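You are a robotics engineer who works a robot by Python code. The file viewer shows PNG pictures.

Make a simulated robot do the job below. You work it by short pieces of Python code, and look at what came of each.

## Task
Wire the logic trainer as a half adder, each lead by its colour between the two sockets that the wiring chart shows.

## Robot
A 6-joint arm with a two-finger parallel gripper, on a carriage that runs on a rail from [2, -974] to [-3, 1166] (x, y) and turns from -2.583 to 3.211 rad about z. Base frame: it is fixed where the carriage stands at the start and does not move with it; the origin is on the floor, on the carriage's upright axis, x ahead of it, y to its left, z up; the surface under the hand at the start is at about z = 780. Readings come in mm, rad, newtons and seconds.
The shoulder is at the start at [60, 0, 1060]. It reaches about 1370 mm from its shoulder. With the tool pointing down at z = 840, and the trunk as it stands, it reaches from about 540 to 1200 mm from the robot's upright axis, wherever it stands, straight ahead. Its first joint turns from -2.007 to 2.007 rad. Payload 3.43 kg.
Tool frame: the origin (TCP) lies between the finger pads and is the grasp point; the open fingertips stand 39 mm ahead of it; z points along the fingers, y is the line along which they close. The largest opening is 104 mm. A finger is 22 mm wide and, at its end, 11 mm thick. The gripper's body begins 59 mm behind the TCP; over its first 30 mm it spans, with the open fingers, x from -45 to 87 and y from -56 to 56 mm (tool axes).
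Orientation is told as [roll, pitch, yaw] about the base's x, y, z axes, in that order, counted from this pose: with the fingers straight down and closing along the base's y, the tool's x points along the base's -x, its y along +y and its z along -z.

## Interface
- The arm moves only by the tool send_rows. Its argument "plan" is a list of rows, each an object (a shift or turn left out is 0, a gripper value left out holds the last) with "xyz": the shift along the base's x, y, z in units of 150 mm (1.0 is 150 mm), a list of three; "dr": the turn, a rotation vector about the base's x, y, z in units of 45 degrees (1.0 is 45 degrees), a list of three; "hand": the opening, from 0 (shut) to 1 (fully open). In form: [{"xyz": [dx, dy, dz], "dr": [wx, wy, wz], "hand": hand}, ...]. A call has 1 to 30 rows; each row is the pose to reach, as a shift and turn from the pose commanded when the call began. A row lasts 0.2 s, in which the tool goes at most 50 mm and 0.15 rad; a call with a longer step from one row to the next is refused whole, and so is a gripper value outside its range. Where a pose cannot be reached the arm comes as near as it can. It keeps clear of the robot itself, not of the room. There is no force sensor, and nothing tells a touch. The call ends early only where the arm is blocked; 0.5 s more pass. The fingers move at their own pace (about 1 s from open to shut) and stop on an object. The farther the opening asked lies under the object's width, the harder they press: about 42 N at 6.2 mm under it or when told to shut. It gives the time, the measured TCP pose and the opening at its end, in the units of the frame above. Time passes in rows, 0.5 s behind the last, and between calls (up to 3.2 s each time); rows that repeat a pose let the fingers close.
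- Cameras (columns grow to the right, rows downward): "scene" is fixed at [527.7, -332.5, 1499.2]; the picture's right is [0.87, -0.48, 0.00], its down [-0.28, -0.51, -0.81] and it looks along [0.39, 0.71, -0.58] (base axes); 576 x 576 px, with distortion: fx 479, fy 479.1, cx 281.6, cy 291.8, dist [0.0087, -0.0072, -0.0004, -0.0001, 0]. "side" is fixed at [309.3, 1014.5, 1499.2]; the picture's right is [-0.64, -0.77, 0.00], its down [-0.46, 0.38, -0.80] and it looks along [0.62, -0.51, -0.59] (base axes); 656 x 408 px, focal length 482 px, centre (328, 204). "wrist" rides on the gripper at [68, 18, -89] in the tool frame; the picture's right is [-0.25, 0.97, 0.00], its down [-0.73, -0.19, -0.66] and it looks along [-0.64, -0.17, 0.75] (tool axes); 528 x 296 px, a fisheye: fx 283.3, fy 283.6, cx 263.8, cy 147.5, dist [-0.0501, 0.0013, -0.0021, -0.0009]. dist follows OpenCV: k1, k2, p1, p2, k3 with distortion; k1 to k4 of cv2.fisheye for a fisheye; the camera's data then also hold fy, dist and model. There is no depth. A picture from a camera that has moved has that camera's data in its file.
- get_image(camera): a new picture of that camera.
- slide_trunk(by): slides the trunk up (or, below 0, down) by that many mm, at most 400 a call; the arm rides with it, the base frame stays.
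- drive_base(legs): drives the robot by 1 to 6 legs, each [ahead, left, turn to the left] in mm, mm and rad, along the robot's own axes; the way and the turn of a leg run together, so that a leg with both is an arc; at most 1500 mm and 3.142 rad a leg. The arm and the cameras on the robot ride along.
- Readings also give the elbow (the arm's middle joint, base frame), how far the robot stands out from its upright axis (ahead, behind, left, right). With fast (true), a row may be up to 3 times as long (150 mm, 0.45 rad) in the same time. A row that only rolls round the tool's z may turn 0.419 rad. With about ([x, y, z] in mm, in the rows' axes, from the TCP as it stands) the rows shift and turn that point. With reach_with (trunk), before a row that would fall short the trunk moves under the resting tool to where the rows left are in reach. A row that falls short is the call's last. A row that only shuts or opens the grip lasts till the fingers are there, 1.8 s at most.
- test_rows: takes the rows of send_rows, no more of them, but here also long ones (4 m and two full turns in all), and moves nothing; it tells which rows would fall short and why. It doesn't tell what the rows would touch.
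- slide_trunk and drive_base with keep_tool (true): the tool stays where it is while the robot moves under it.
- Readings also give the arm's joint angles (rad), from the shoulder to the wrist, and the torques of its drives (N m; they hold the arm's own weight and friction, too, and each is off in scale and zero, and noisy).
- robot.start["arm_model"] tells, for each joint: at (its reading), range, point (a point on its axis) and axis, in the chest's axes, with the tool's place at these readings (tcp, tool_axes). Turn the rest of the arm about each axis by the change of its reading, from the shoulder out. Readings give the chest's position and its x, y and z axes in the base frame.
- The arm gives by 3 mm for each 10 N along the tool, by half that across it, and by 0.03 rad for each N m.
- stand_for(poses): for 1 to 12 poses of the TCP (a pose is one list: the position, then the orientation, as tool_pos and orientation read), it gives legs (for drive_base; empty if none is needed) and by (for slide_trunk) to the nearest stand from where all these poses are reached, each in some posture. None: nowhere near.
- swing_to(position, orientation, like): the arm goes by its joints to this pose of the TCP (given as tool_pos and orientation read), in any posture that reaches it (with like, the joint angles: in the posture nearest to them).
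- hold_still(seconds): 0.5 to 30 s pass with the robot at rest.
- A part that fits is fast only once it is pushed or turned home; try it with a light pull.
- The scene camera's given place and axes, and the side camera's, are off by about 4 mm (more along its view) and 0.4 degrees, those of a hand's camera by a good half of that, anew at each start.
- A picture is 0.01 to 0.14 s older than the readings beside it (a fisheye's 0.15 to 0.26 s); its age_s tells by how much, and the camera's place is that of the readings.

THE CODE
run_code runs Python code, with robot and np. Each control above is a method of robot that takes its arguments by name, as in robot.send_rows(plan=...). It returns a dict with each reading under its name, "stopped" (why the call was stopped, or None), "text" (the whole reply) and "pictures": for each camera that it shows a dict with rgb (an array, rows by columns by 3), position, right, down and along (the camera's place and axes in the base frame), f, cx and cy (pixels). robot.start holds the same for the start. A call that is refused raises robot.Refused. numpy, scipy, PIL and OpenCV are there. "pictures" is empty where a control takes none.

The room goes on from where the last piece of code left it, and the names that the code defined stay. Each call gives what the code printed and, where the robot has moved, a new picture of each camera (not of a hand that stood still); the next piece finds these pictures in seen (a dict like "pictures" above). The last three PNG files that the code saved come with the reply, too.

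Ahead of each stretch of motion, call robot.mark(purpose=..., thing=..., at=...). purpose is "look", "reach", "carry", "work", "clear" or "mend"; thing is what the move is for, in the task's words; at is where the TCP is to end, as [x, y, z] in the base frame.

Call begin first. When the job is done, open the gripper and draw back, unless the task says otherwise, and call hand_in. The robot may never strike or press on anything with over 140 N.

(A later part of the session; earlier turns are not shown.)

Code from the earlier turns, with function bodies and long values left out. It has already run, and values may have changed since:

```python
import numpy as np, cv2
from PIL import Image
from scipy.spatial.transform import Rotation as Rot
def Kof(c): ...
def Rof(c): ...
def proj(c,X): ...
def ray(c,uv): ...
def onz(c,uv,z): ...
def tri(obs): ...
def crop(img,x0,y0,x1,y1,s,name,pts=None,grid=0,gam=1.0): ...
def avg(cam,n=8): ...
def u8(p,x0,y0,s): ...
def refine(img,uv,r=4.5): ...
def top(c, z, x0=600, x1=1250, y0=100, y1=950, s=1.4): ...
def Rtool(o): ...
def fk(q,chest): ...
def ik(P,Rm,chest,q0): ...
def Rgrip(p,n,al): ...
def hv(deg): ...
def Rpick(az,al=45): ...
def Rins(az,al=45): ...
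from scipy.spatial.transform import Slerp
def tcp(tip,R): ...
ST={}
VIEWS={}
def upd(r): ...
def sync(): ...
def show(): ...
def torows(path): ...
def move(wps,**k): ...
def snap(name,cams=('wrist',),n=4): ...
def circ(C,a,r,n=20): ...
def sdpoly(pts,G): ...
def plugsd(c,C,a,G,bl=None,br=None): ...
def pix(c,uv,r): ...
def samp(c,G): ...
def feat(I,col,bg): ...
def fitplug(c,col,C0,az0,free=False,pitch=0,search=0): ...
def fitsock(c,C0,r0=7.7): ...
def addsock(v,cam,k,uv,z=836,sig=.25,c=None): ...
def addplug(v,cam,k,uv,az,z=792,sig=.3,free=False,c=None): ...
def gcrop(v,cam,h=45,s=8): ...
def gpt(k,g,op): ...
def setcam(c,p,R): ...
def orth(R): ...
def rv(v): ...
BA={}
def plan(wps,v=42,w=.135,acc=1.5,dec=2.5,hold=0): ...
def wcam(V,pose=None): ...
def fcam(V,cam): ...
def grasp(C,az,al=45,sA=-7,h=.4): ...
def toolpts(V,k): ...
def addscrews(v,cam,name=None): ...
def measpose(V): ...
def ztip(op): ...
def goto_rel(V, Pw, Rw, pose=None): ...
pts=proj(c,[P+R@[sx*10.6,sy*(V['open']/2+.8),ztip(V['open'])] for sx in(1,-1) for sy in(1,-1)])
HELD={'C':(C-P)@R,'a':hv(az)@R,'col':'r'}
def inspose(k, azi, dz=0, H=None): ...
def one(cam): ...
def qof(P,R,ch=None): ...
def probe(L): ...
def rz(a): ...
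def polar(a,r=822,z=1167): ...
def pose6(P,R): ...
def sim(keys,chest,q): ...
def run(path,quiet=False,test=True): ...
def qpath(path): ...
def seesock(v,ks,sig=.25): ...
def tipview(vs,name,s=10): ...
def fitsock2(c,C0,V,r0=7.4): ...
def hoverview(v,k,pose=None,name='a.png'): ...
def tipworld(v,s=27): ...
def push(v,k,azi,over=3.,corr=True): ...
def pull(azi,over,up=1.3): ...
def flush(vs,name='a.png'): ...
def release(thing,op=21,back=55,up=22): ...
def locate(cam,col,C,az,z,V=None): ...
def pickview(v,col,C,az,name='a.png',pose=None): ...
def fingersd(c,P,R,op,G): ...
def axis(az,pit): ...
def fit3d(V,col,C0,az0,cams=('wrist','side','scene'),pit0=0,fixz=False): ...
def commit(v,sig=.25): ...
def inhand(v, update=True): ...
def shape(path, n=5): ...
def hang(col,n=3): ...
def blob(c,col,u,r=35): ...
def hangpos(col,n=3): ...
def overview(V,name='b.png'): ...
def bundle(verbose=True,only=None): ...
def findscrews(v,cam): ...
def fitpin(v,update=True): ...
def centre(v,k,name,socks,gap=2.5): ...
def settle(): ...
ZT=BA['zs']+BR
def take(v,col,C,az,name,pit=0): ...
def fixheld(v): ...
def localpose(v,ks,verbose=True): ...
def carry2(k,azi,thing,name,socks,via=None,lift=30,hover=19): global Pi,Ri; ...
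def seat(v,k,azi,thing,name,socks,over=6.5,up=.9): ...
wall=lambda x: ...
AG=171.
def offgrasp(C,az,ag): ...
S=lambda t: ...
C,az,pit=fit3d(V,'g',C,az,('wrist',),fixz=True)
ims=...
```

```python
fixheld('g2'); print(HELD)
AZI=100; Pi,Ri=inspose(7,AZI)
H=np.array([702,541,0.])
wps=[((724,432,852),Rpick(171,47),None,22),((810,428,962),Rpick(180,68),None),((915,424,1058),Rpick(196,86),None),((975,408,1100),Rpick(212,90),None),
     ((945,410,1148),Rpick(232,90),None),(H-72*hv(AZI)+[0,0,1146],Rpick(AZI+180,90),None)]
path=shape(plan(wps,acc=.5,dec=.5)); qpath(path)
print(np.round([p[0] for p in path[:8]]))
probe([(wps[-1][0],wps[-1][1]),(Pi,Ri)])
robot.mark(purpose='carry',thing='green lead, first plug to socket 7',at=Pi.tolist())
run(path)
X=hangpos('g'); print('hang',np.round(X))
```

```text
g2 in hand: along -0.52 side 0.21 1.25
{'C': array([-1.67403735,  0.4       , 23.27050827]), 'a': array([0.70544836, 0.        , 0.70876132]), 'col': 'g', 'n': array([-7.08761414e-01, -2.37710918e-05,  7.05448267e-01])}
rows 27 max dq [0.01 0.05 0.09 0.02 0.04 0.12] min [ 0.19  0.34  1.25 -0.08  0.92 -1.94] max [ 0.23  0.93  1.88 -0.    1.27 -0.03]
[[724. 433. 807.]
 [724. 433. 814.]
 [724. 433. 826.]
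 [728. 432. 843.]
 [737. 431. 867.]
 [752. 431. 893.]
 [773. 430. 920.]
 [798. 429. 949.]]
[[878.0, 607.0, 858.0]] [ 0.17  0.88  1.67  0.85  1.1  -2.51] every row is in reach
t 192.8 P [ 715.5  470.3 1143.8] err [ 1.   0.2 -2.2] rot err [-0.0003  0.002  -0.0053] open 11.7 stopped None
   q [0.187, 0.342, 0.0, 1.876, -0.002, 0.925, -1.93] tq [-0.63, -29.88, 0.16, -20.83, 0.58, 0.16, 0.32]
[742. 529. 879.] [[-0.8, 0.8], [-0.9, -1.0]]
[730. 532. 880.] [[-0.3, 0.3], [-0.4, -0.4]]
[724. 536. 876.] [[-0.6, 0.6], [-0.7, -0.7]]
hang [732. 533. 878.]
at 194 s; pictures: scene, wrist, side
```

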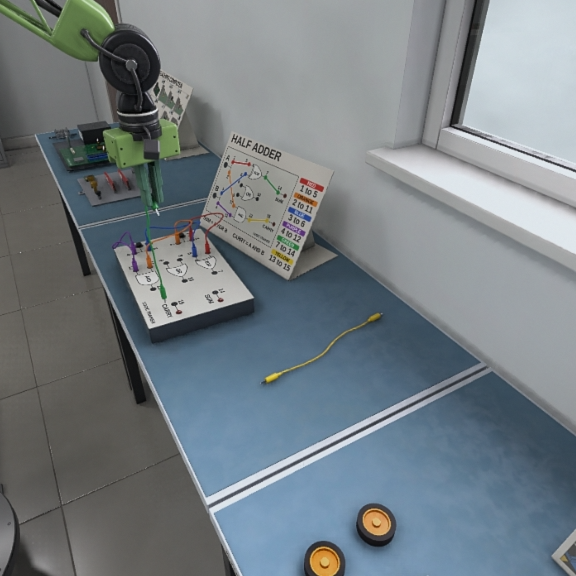

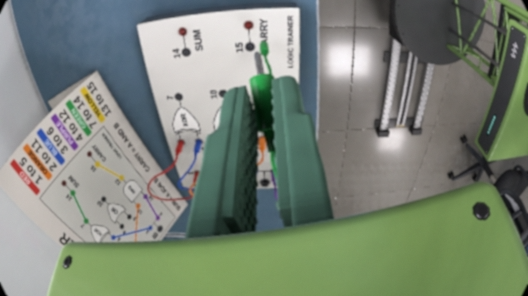

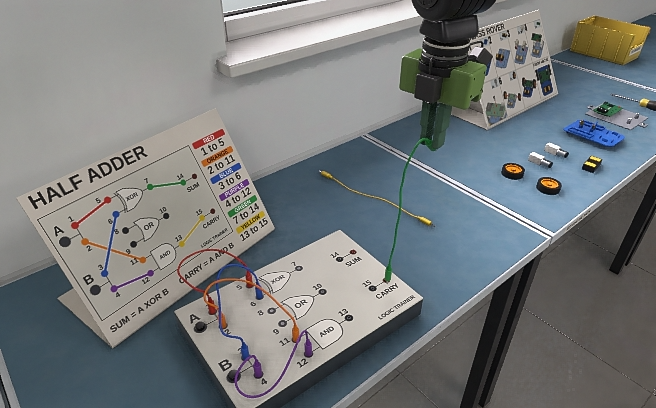

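```python
X=hangpos('g',6); print('hang',np.round(X))
```

```text
[716. 535. 878.] [[0.1, -0.1], [0.1, 0.1]]
[716. 535. 878.] [[0.1, -0.1], [0.1, 0.1]]
[716. 535. 878.] [[0.1, -0.1], [0.1, 0.1]]
[716. 535. 878.] [[0.1, -0.1], [0.1, 0.1]]
[716. 535. 878.] [[0.1, -0.1], [0.1, 0.1]]
[716. 535. 878.] [[0.1, -0.1], [0.1, 0.1]]
hang [716. 535. 878.]
at 195 s; pictures: none, as the robot has not moved
```

```python
h=AZI+180
wps=[((702,469,1123),Rpick(h,93),None,20),((745,488,1085),Rpick(h,99),None,26),((808,535,1018),Rpick(h,116),None,32),(Pi-14*hv(AZI)+[0,0,52],Ri,None,32),(Pi+[0,0,19],Ri,None,16)]
path=plan(wps); qpath(path); run(path); settle()
V=snap('g3',('wrist','side','scene'),3); fitpin('g3'); localpose('g3',[7,10,8,9]); hoverview('g3',7); overview(V)
```

```text
rows 16 max dq [0.01 0.06 0.04 0.1  0.03 0.06] min [ 0.17  0.34  1.64 -0.    0.89 -2.49] max [ 0.22  0.86  1.92  0.84  1.14 -1.93]
t 198.8 P [879.5 607.7 877.8] err [1.5 0.8 0.3] rot err [ 0.0004 -0.0028  0.0038] open 11.7 stopped None
   q [0.157, 0.86, 0.0, 1.663, 0.838, 1.11, -2.491] tq [-2.01, -47.64, -0.41, -15.29, 0.85, 1.14, 0.4]
g3 pin: along 1.25 side -0.18 rms 0.088
  sock 7 [ 0.8  -1.85] [-0.08  1.02  0.04];  sock 10 [ 1.62 -1.39] [-0.11  1.04  0.04];  sock 8 [ 1.38 -1.52] [-0.48  1.15  0.04];  sock 9 [ 1.9  -1.52] [-0.81  1.2   0.04];
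  used [7, 10, 8] 1 pose corr [-0.72  0.28  0.72 -0.42 -0.03  0.72] res [0.1, 0.6, 0.3, -0.4, 0.4, -0.8, 0.5, 0.5]
tip - socket [0.58 1.38 6.36] front z 20.36 axis [ 0.003 -0.001 -1.   ]
at 200 s; pictures: scene, wrist, side, a.png, b.png
```

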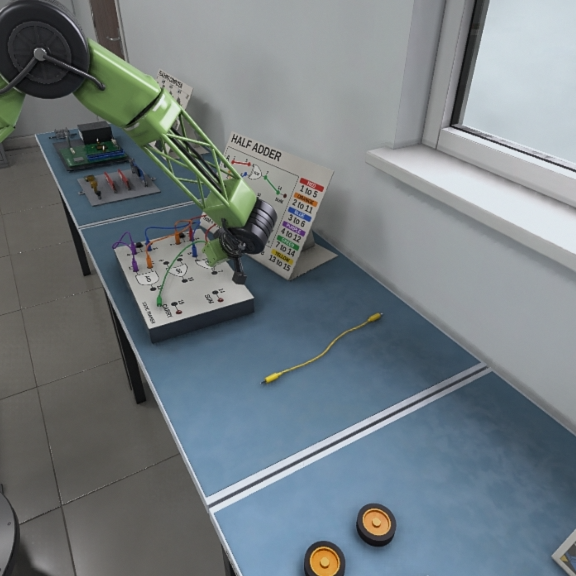

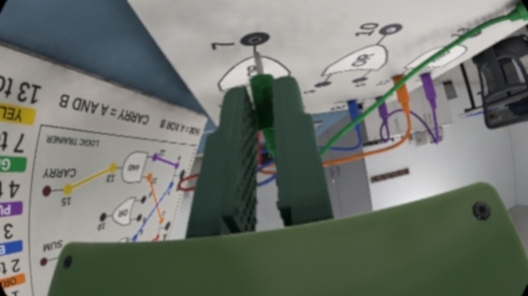

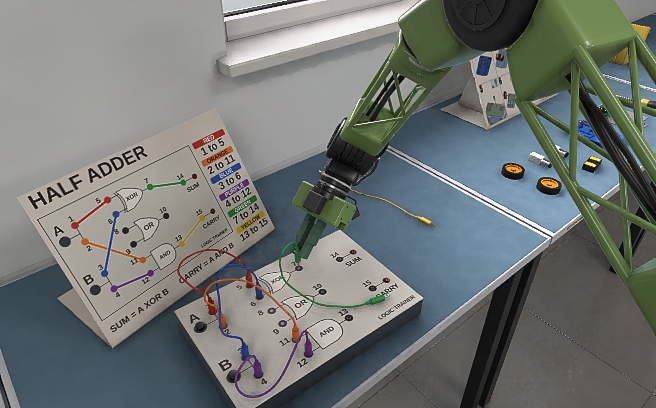

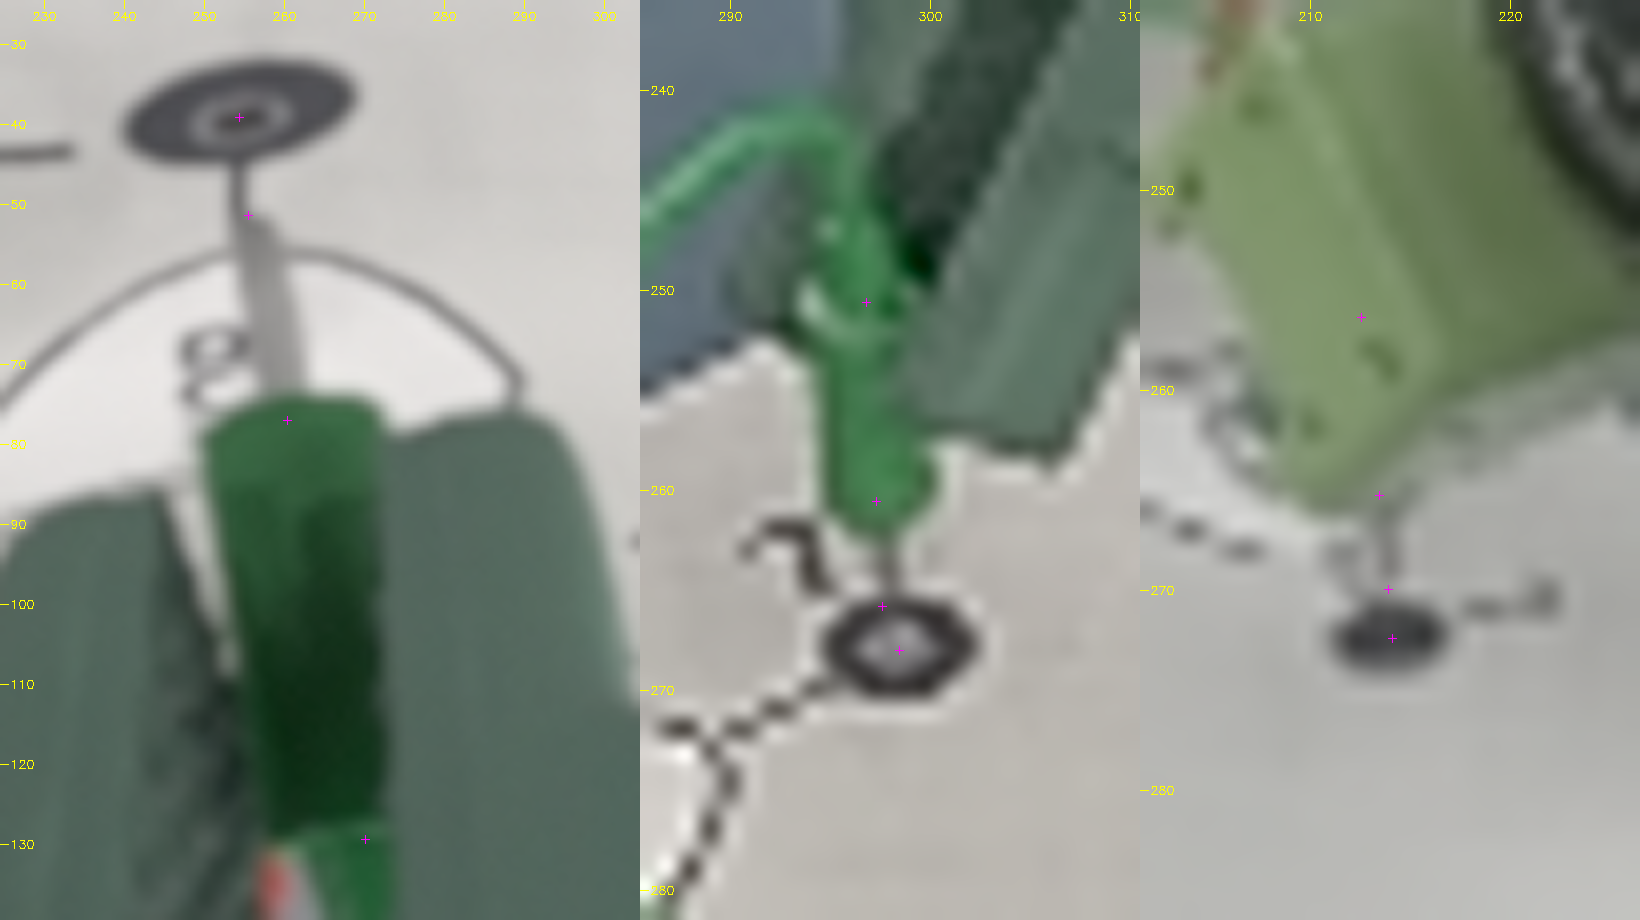

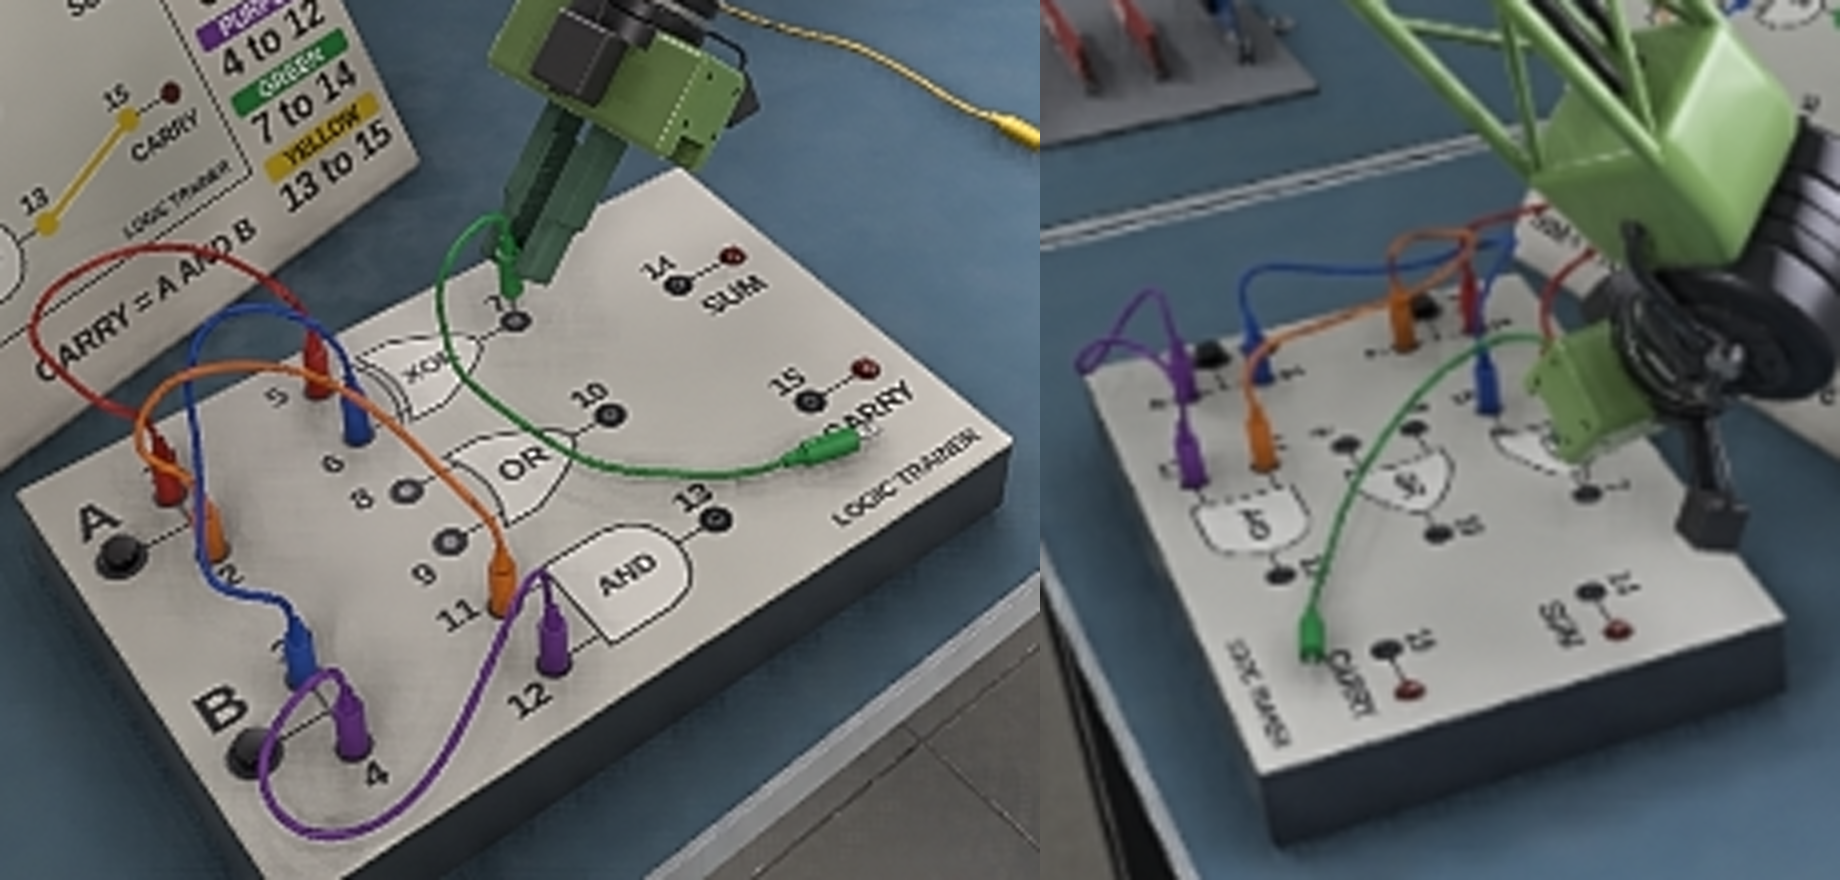

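```python
HELD['C'][1]=.5; hoverview('g3',7,name='b.png')
seat('g3',7,AZI,'green plug into socket 7','g4',[10,8,9])
```

```text
tip - socket [0.3  1.33 6.36] front z 20.36 axis [ 0.003 -0.001 -1.   ]
t 201.4 P [878.3 606.2 858.1] err [ 1.  -1.3  7.5] rot err [ 0.0099 -0.0047  0.0023] open 11.7 stopped None
   q [0.162, 0.887, 0.0, 1.667, 0.853, 1.101, -2.522] tq [-1.37, -36.19, -0.03, -7.43, -0.75, -2.53, 0.32]
pressed: front - socket [-0.18 -0.26 -0.24] [10, 8]
t 202.6 P [878.4 606.5 858.3] err [0.7 0.9 0.5] rot err [ 0.0017 -0.004   0.0024] open 11.7 stopped None
   q [0.161, 0.883, 0.0, 1.669, 0.846, 1.094, -2.515] tq [-0.61, -48.4, -0.59, -14.69, 0.9, 1.1, 0.35]
pulled: front - socket [-0.44  0.12 -0.26]
at 203 s; pictures: scene, wrist, side, b.png, a.png
```

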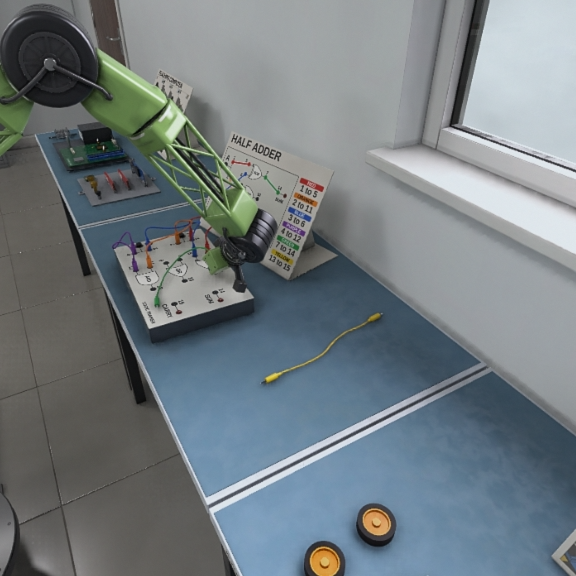

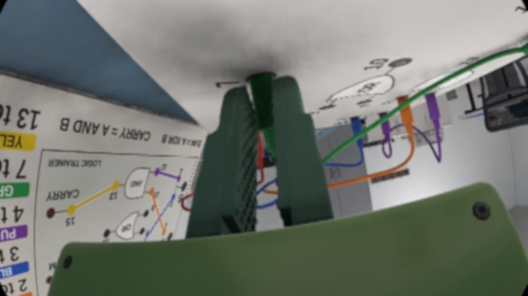

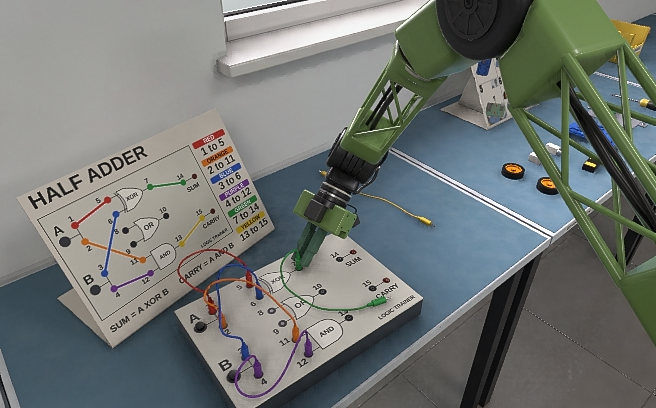

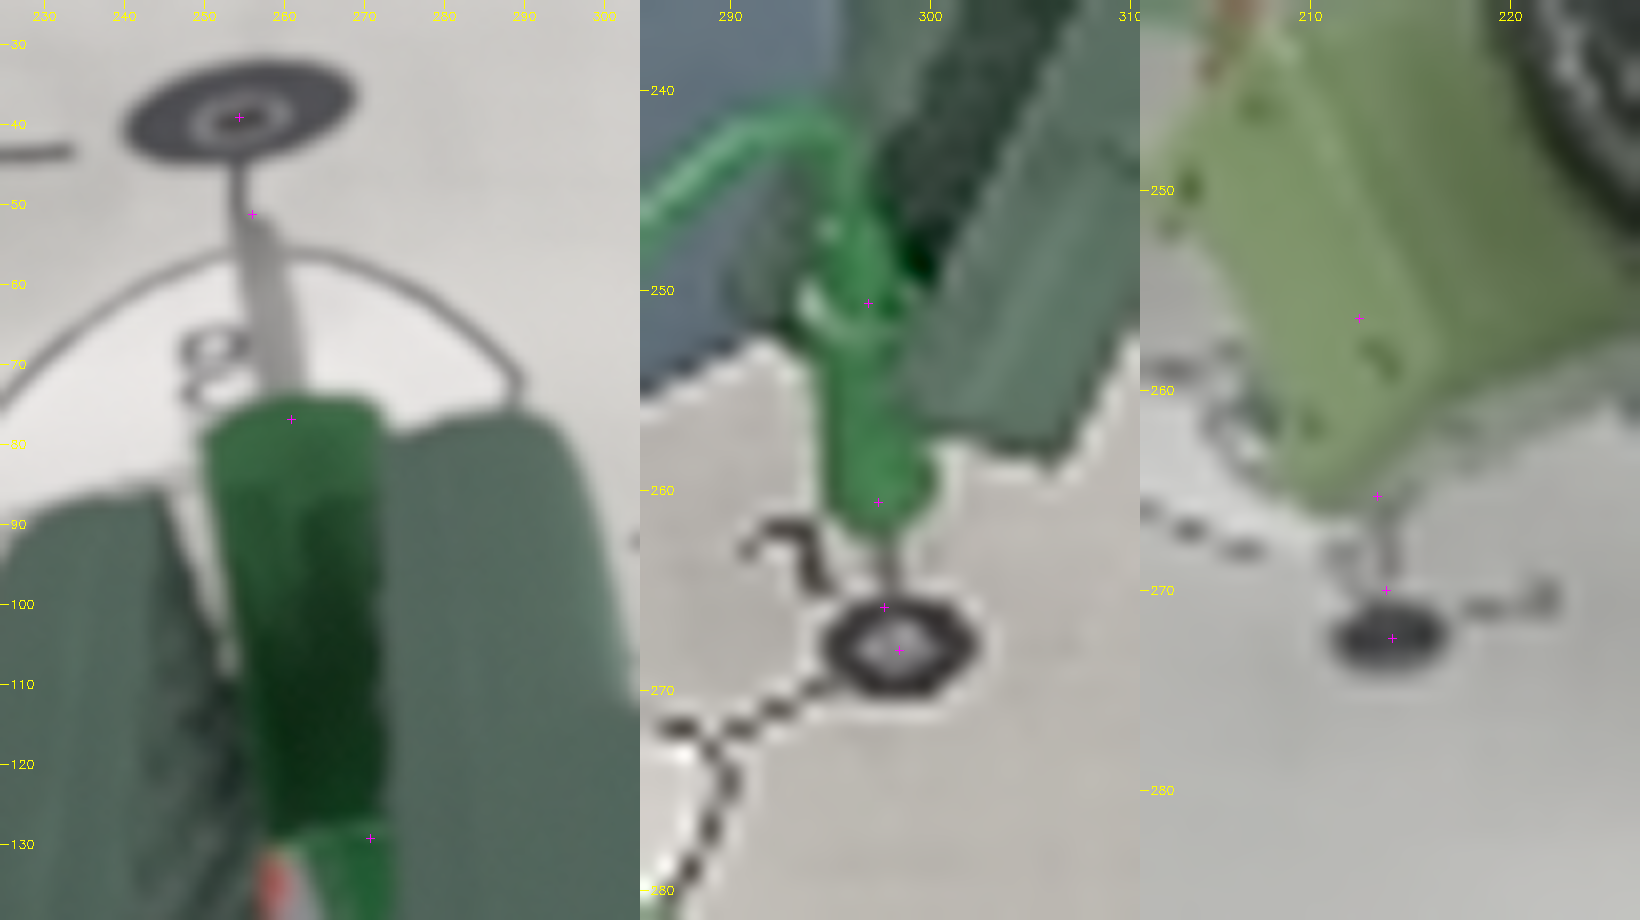

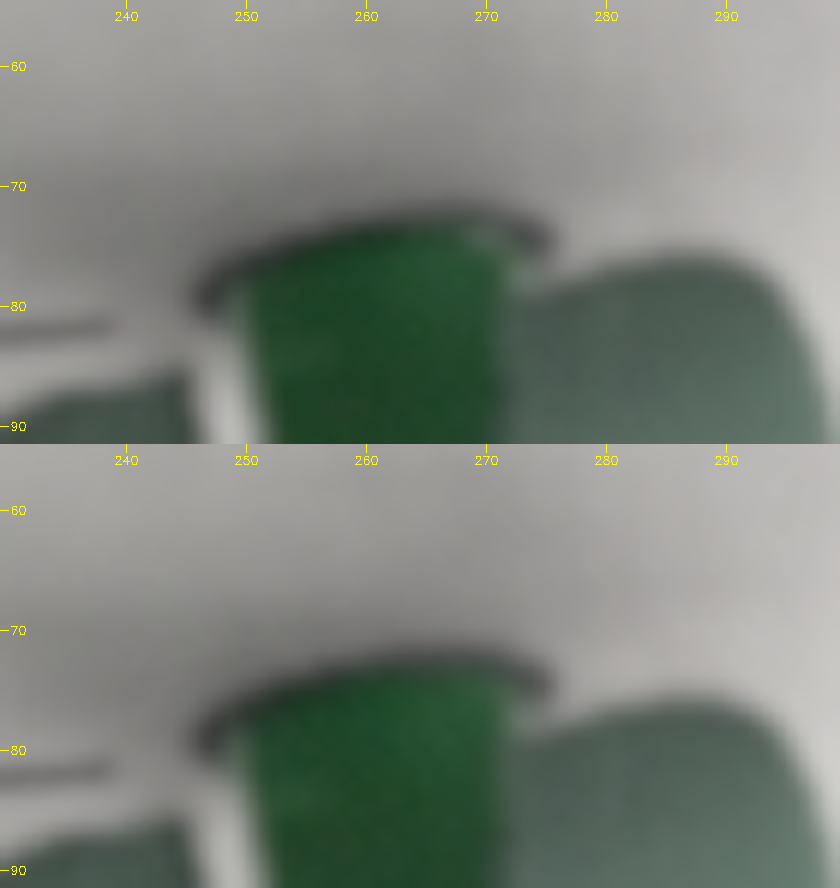

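```python
V=snap('g4c',('side','scene'),3)
cs,cc=fcam(V,'side'),fcam(V,'scene')
C0=onz(cs,[378,300],ZT); print(C0)
C0=np.array(C0).reshape(-1)
C1,a1,_=locate('side','g',C0,235,ZT,V); C2,a2,_=locate('scene','g',C0,235,ZT,V)
C,az,pit=fit3d(V,'g',C1,a1,('side','scene'))
pts=[C+axis(az,pit)*s for s in(27,13,-13)]; ims=[]
for d in (cs,cc):
    u=proj(d,C)[0].astype(int); ims.append(crop(d['rgb'],u[0]-30,u[1]-30,u[0]+30,u[1]+20,14,None,pts=proj(d,pts),grid=10,gam=.8))
Image.fromarray(np.hstack(ims)).save('a.png'); overview(V)
```

```text
[[711.7366384  565.78052279 836.07876765]]
side [709.7 567.4 836.1] 254.8 [ 0.69 -0.36  0.    0.05]
scene [710.1 569.7 836.1] 253.6 [ 1.13 -1.4   0.    0.04]
Traceback (most recent call last):
  File "code75", line 6, in <module>
    C,az,pit=fit3d(V,'g',C1,a1,('side','scene'))
             ~~~~~^^^^^^^^^^^^^^^^^^^^^^^^^^^^^^
  File "code33", line 10, in fit3d
    P,R=V.get('pose') or measpose(V); cs=[wcam(V,(P,R)) if k=='wrist' else fcam(V,k) for k in cams]; C0=np.array(C0,float)
                         ~~~~~~~~^^^
  File "code17", line 3, in measpose
    c=V['wrist']; R2=orth(Rof(c).T)@M0R.T; R=Rot.from_matrix([V['R'],R2]).mean().as_matrix()
      ~^^^^^^^^^
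KeyError: 'wrist'
at 203 s; pictures: none, as the robot has not moved
```

```python
V['pose']=(ST['P'],ST['R'])
C,az,pit=fit3d(V,'g',C1,a1,('side','scene'))
pts=[C+axis(az,pit)*s for s in(27,13,-13)]; ims=[]
for d in (cs,cc):
    u=proj(d,C)[0].astype(int); ims.append(crop(d['rgb'],u[0]-30,u[1]-30,u[0]+30,u[1]+20,14,None,pts=proj(d,pts),grid=10,gam=.8))
Image.fromarray(np.hstack(ims)).save('a.png'); overview(V)
```

```text
fit3d ('side', 'scene') [709.46 567.79 836.63] az 253.4 pitch 2.0 [ 0.7  -0.35  1.24 -1.75]
at 203 s; pictures: a.png, b.png
```

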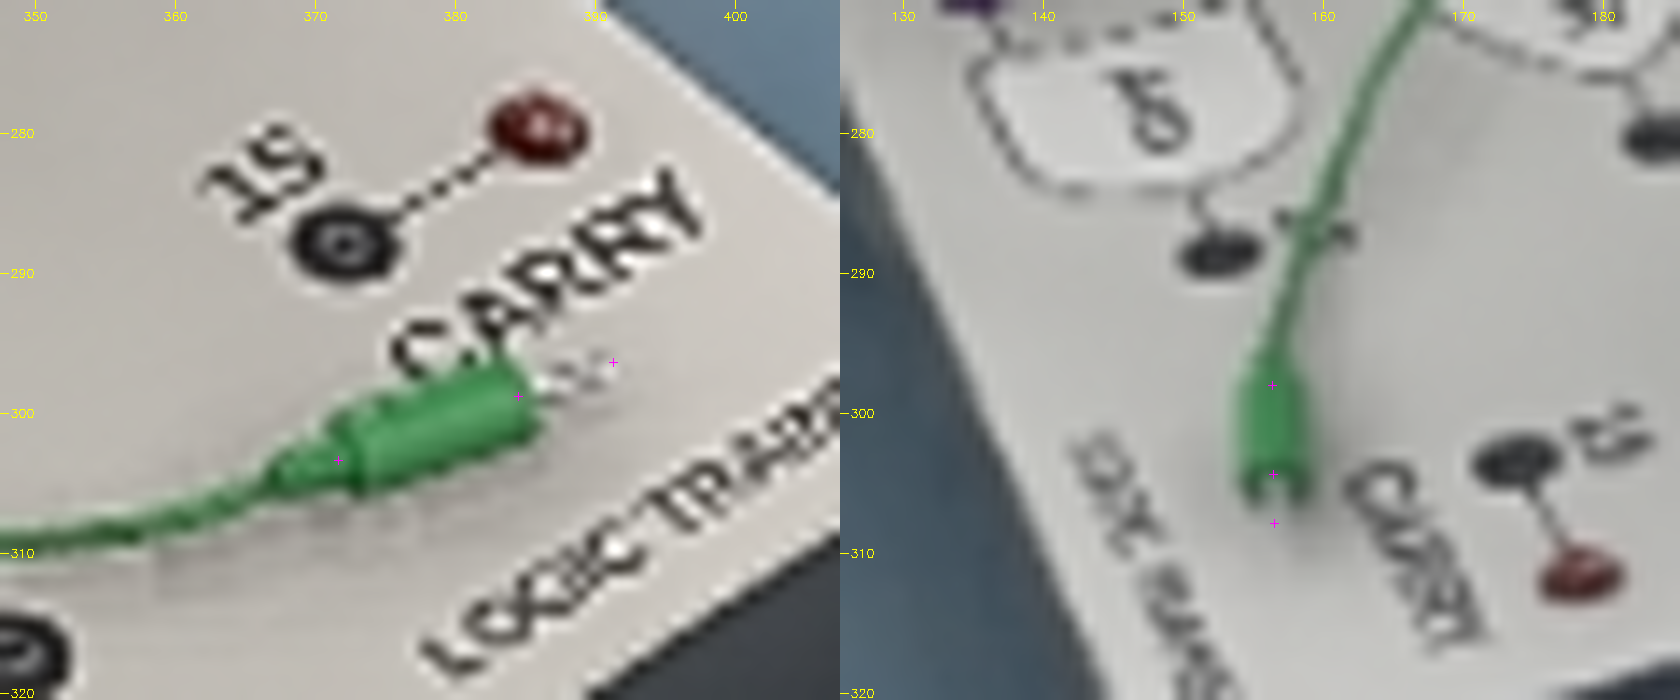

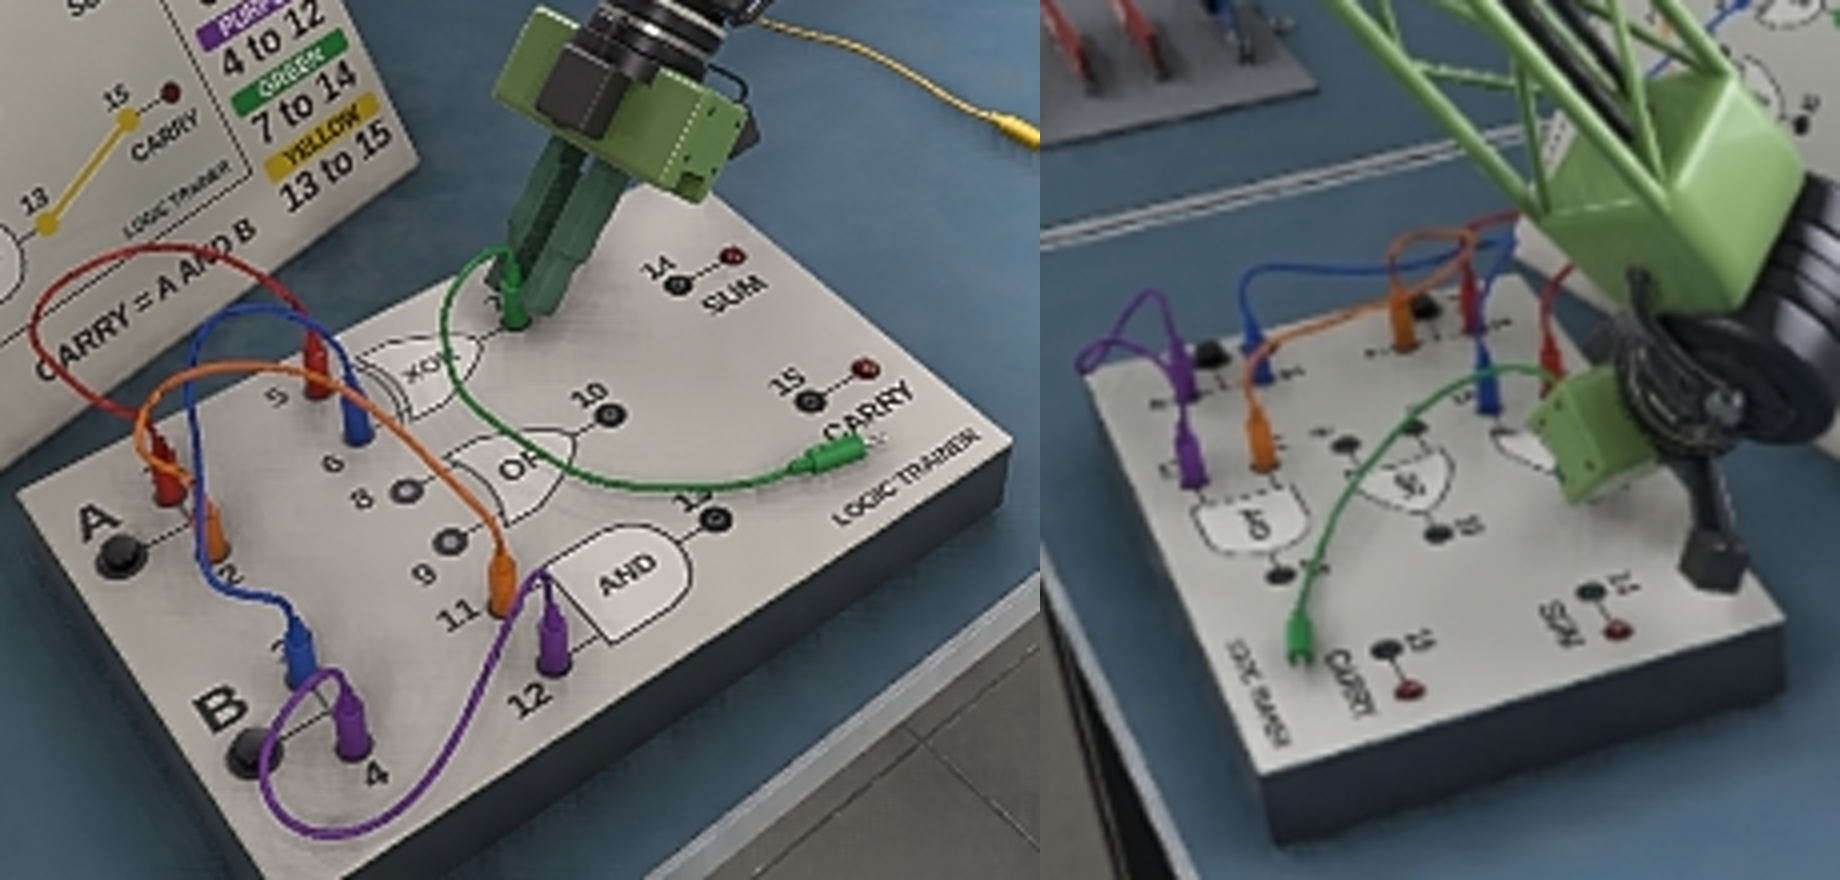

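```python
C=np.array([709.6,567.7,ZT]); az=254.
Pg,Rg=grasp(C,az); probe([(Pg,Rg),inspose(14,80)])
release('green plug in socket 7')
robot.mark(purpose='reach',thing='green lead, loose plug',at=Pg.tolist())
sl=Slerp([0,1],Rot.from_matrix([ST['cR'],Rg])); S=lambda t: sl(t).as_matrix()
path=plan([((800,555,935),S(.5),20/104),(Pg+[4,-3,52],S(.93),20/104),(Pg+[0,0,29],Rg,20/104,18)],acc=1); qpath(path); run(path); settle()
V=snap('g5',('wrist','side','scene'),3); localpose('g5',[15,14,13]); C,az=pickview('g5','g',C,az); fit3d(V,'g',C,az); overview(V)
```

```text
[[841.0, 528.0, 858.0]] [ 0.28  0.83  1.85  1.06  0.93 -2.55] every row is in reach
t 204.3 P [886.3 568.8 919.4] err [1.9 1.4 0.6] rot err [-0.0004 -0.0037  0.0051] open 20.4 stopped None
   q [0.202, 0.833, 0.0, 1.613, 0.784, 1.185, -2.449] tq [-1.74, -48.16, -0.08, -16.37, 1.22, 1.17, 0.22]
rows 14 max dq [0.05 0.04 0.04 0.19 0.1  0.23] min [-0.18  0.63  1.61 -0.85  0.73 -2.45] max [ 0.2   0.83  2.03  0.78  1.18 -0.4 ]
t 207.5 P [715.8 581.4 882.6] err [ 1.9 -1.2 -0.5] rot err [-0.0031 -0.0013 -0.0014] open 20.4 stopped None
   q [-0.188, 0.737, 0.0, 2.026, -0.85, 1.002, -0.4] tq [-1.5, -41.97, -0.36, -10.14, 0.28, 1.51, 0.26]
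  sock 15 [2.28 5.73] [1.   1.04 0.05];  sock 14 [0.14 0.22] [0.03 0.95 0.03];
  used [14] 3 pose corr [-0.   -0.23  0.    0.18  0.45 -0.23] res [0.2, -0.1, 0.4, 0.1, 0.1, 0.3, -0.3, 0.3]
plug [708.45 566.82 836.08] 253.15 [ 2.61 -0.47 -2.08  0.12]
fit3d ('wrist', 'side', 'scene') [709.18 566.73 836.32] az 254.4 pitch -1.1 [ 1.59 -0.54  0.59 -0.53  1.29 -2.  ]
at 208 s; pictures: scene, wrist, side, a.png, b.png
```

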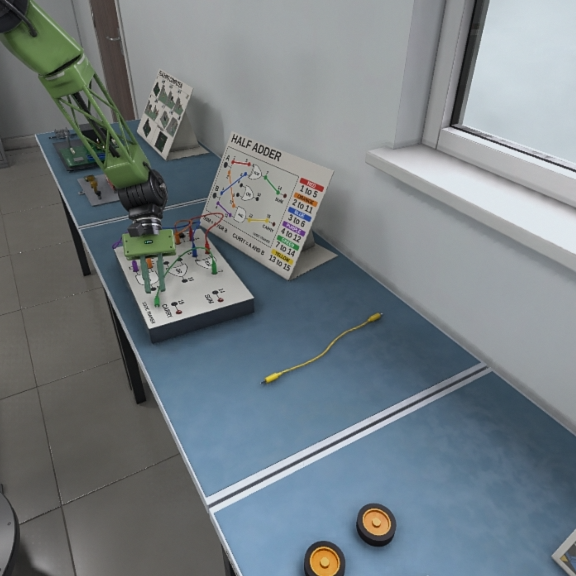

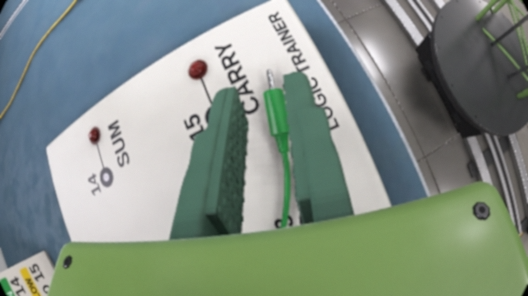

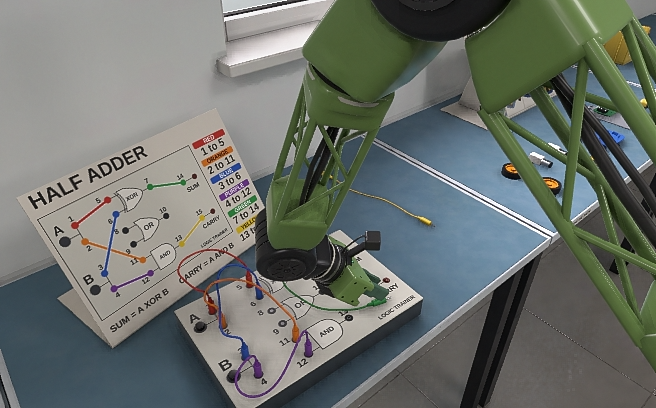

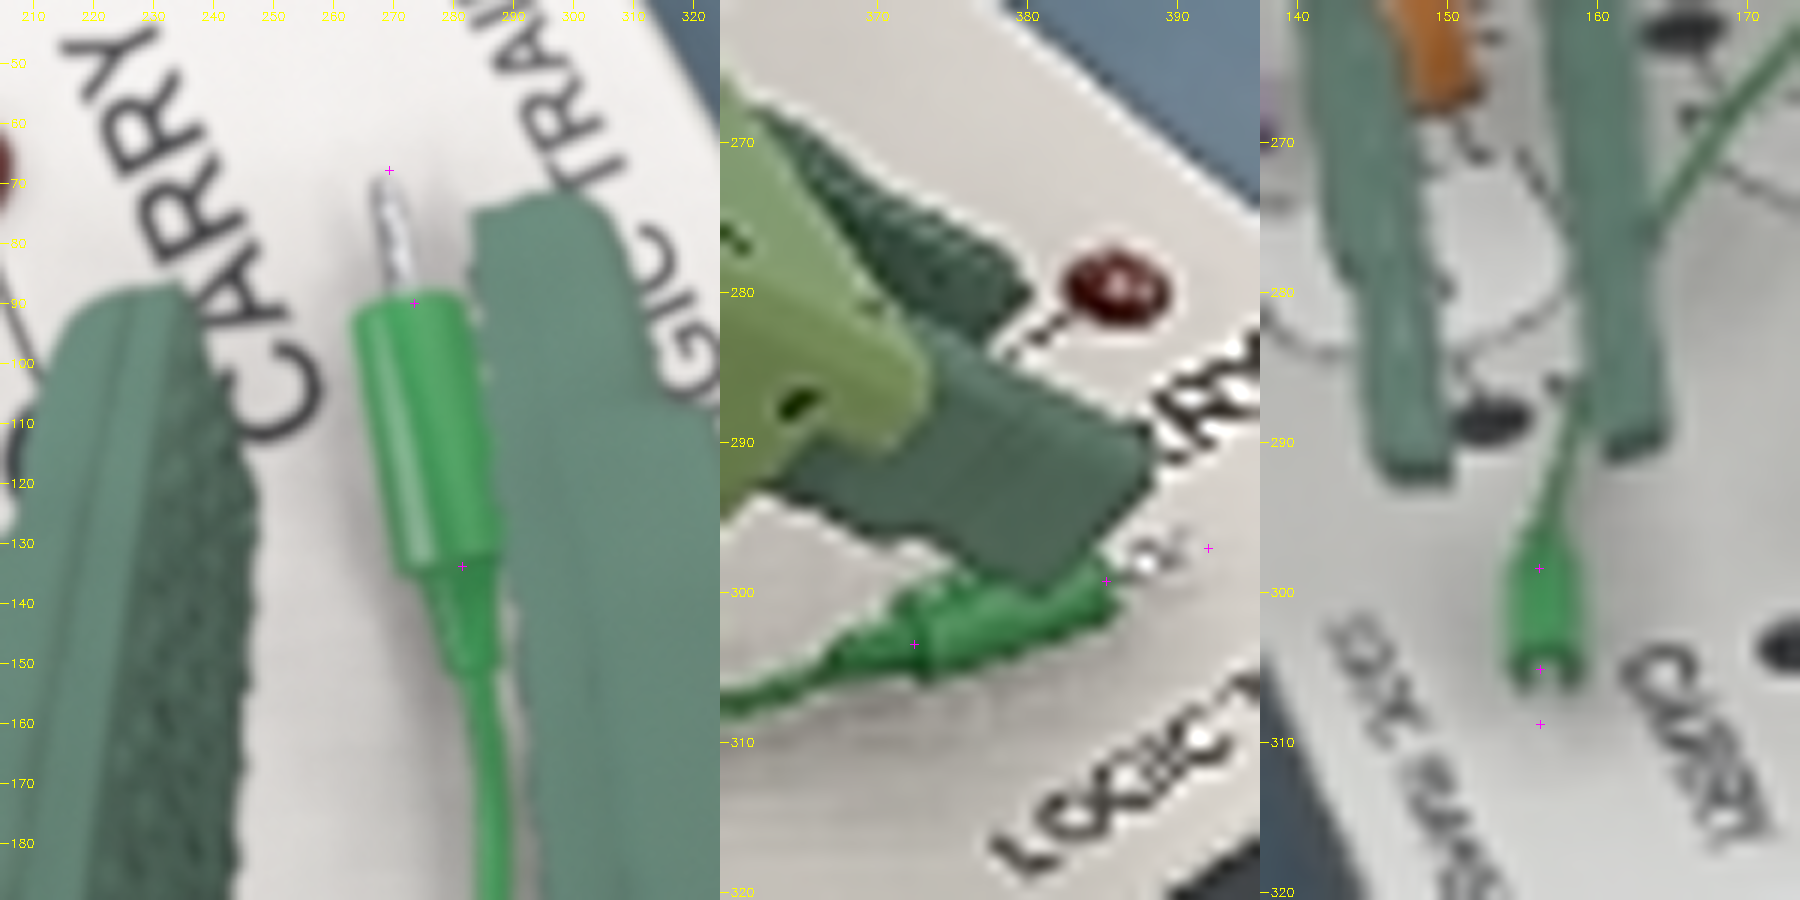

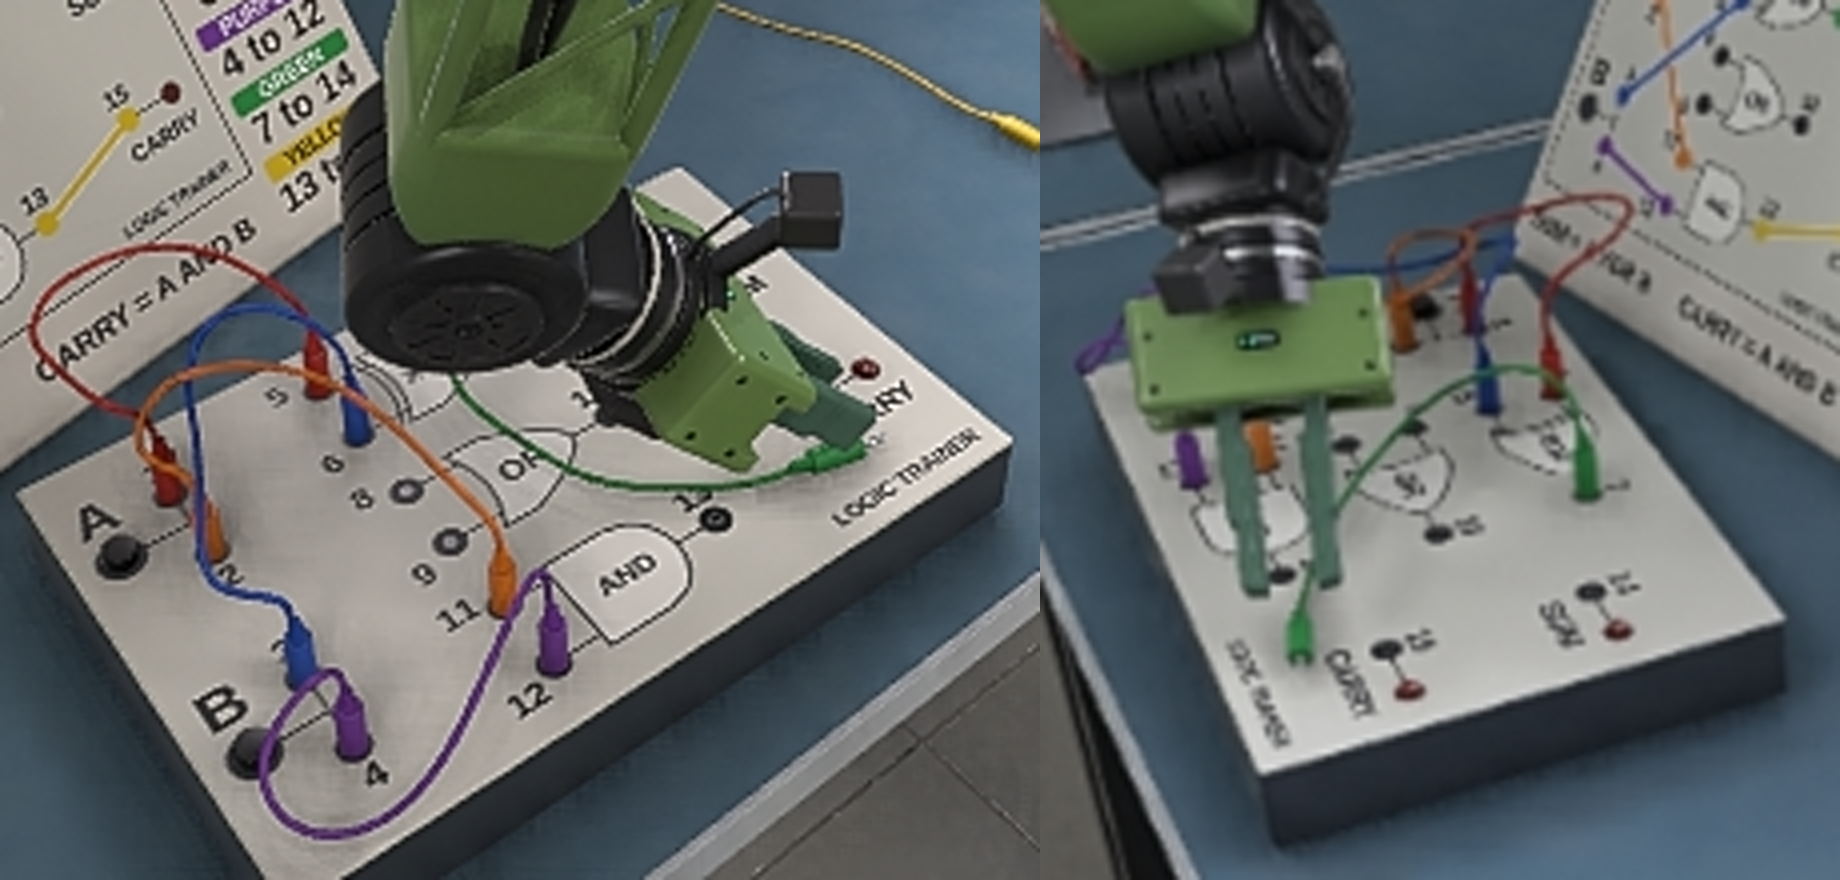

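```python
C=np.array([709.25,567.0,ZT]); az=254.4
take('g5','g',C,az,'g6'); fixheld('g6'); print(HELD)
V=VIEWS['g6']; c=setcam(V['wrist'],BA['Mp'],BA['MR'])
Image.fromarray(crop(c['rgb'],215,35,315,165,7,None,pts=proj(c,[HELD['C']+HELD['a']*s for s in(27,13,-13)]),grid=10,gam=.8)).save('a.png')
```

```text
shift [ -1.7   0.7 -28.5]
t 209.9 P [711.3 584.2 854.1] err [-0.9  0.9 -0.5] rot err [-0.0041  0.0003  0.0013] open 12.0 stopped None
   q [-0.192, 0.773, 0.0, 2.042, -0.887, 0.965, -0.358] tq [-0.93, -41.94, -0.52, -9.36, 0.31, 1.23, 0.31]
dz 0.23 [-1.86  0.   23.76] [0.705 0.    0.709]
g6 in hand: along 0.05 side 0.33 1.18
{'C': array([-1.61103484,  0.4       , 24.00982394]), 'a': array([0.70506958, 0.        , 0.70913813]), 'col': 'g', 'n': array([-0.70914157,  0.0008976 ,  0.70506554])}
at 210 s; pictures: scene, wrist, side, a.png
```

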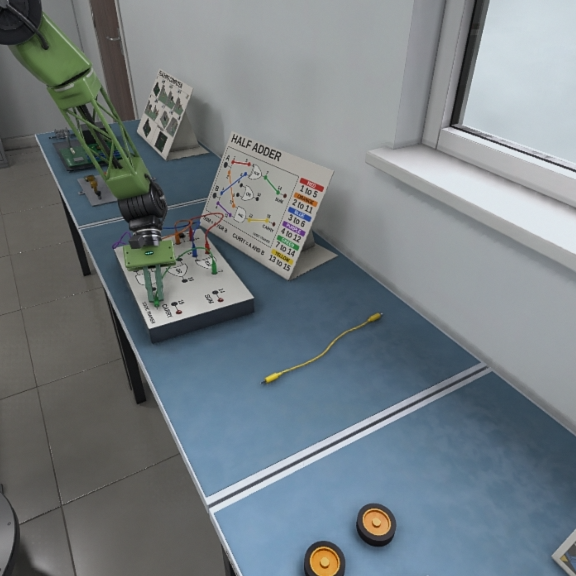

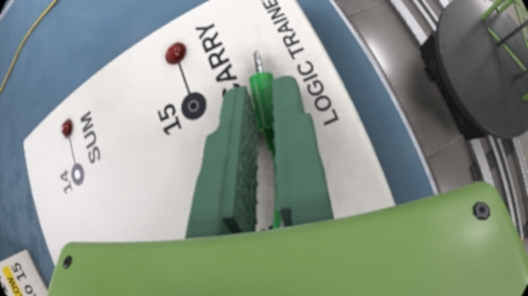

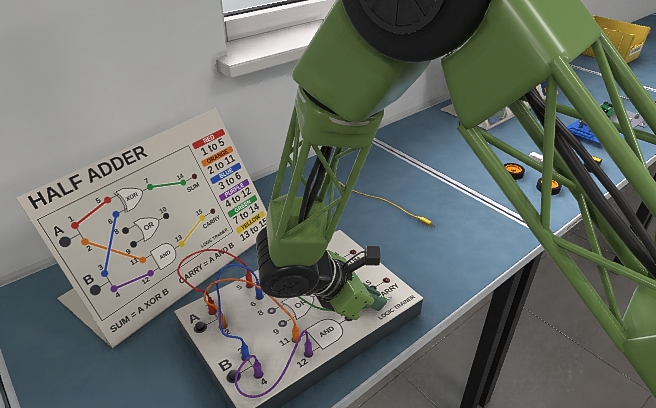

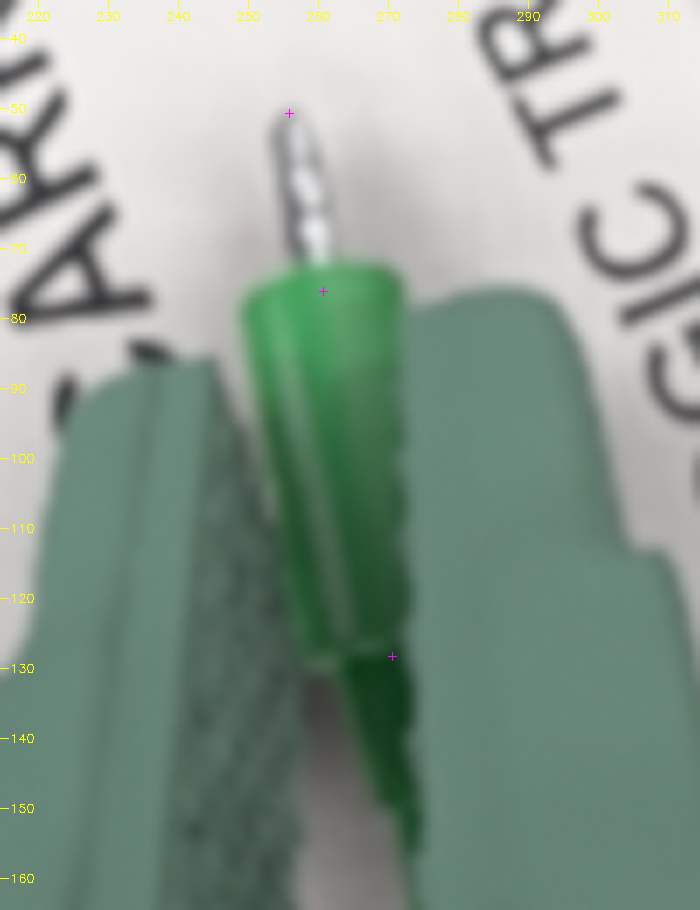

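```python
AZI=76
carry2(14,AZI,'green lead, second plug to socket 14','g7',[14,10,13,8],via=[((775,552,925),.55)])
```

```text
rows 16 max dq [0.05 0.05 0.03 0.25 0.1  0.26] min [-0.19  0.61  1.87 -0.89  0.56 -2.52] max [ 0.29  0.79  2.06  1.11  0.96 -0.36]
t 213.6 P [840.9 526.8 876.8] err [ 1.5 -0.7 -1.3] rot err [ 0.0021 -0.002  -0.0029] open 12.0 stopped None
   q [0.281, 0.791, 0.0, 1.874, 1.115, 0.906, -2.524] tq [-0.56, -44.78, 0.07, -13.17, 0.93, 1.17, 0.25]
g7 pin: along 2.00 side -0.30 rms 0.042
  sock 14 [-0.84 -1.57] [-0.08  1.06  0.04];  sock 10 [ 0.13 -1.91] [-0.31  1.07  0.04];  sock 13 [ 0.96 -2.31] [-0.35  1.02  0.04];  sock 8 [ 0.71 -1.29] [-1.    1.51  0.04];
  used [14, 10, 13] 3 pose corr [ 0.3   0.23  0.67 -0.33  0.38  1.03] res [-0.3, 0.4, 0.8, -0.5, 0.7, -0.1, 1.0, 0.2, 0.3, 0.0, 0.5, 0.2]
tip - socket [ 0.97 -0.51  4.5 ] front z 18.5 axis [ 0.001  0.001 -1.   ]
at 214 s; pictures: scene, wrist, side, a.png, b.png
```

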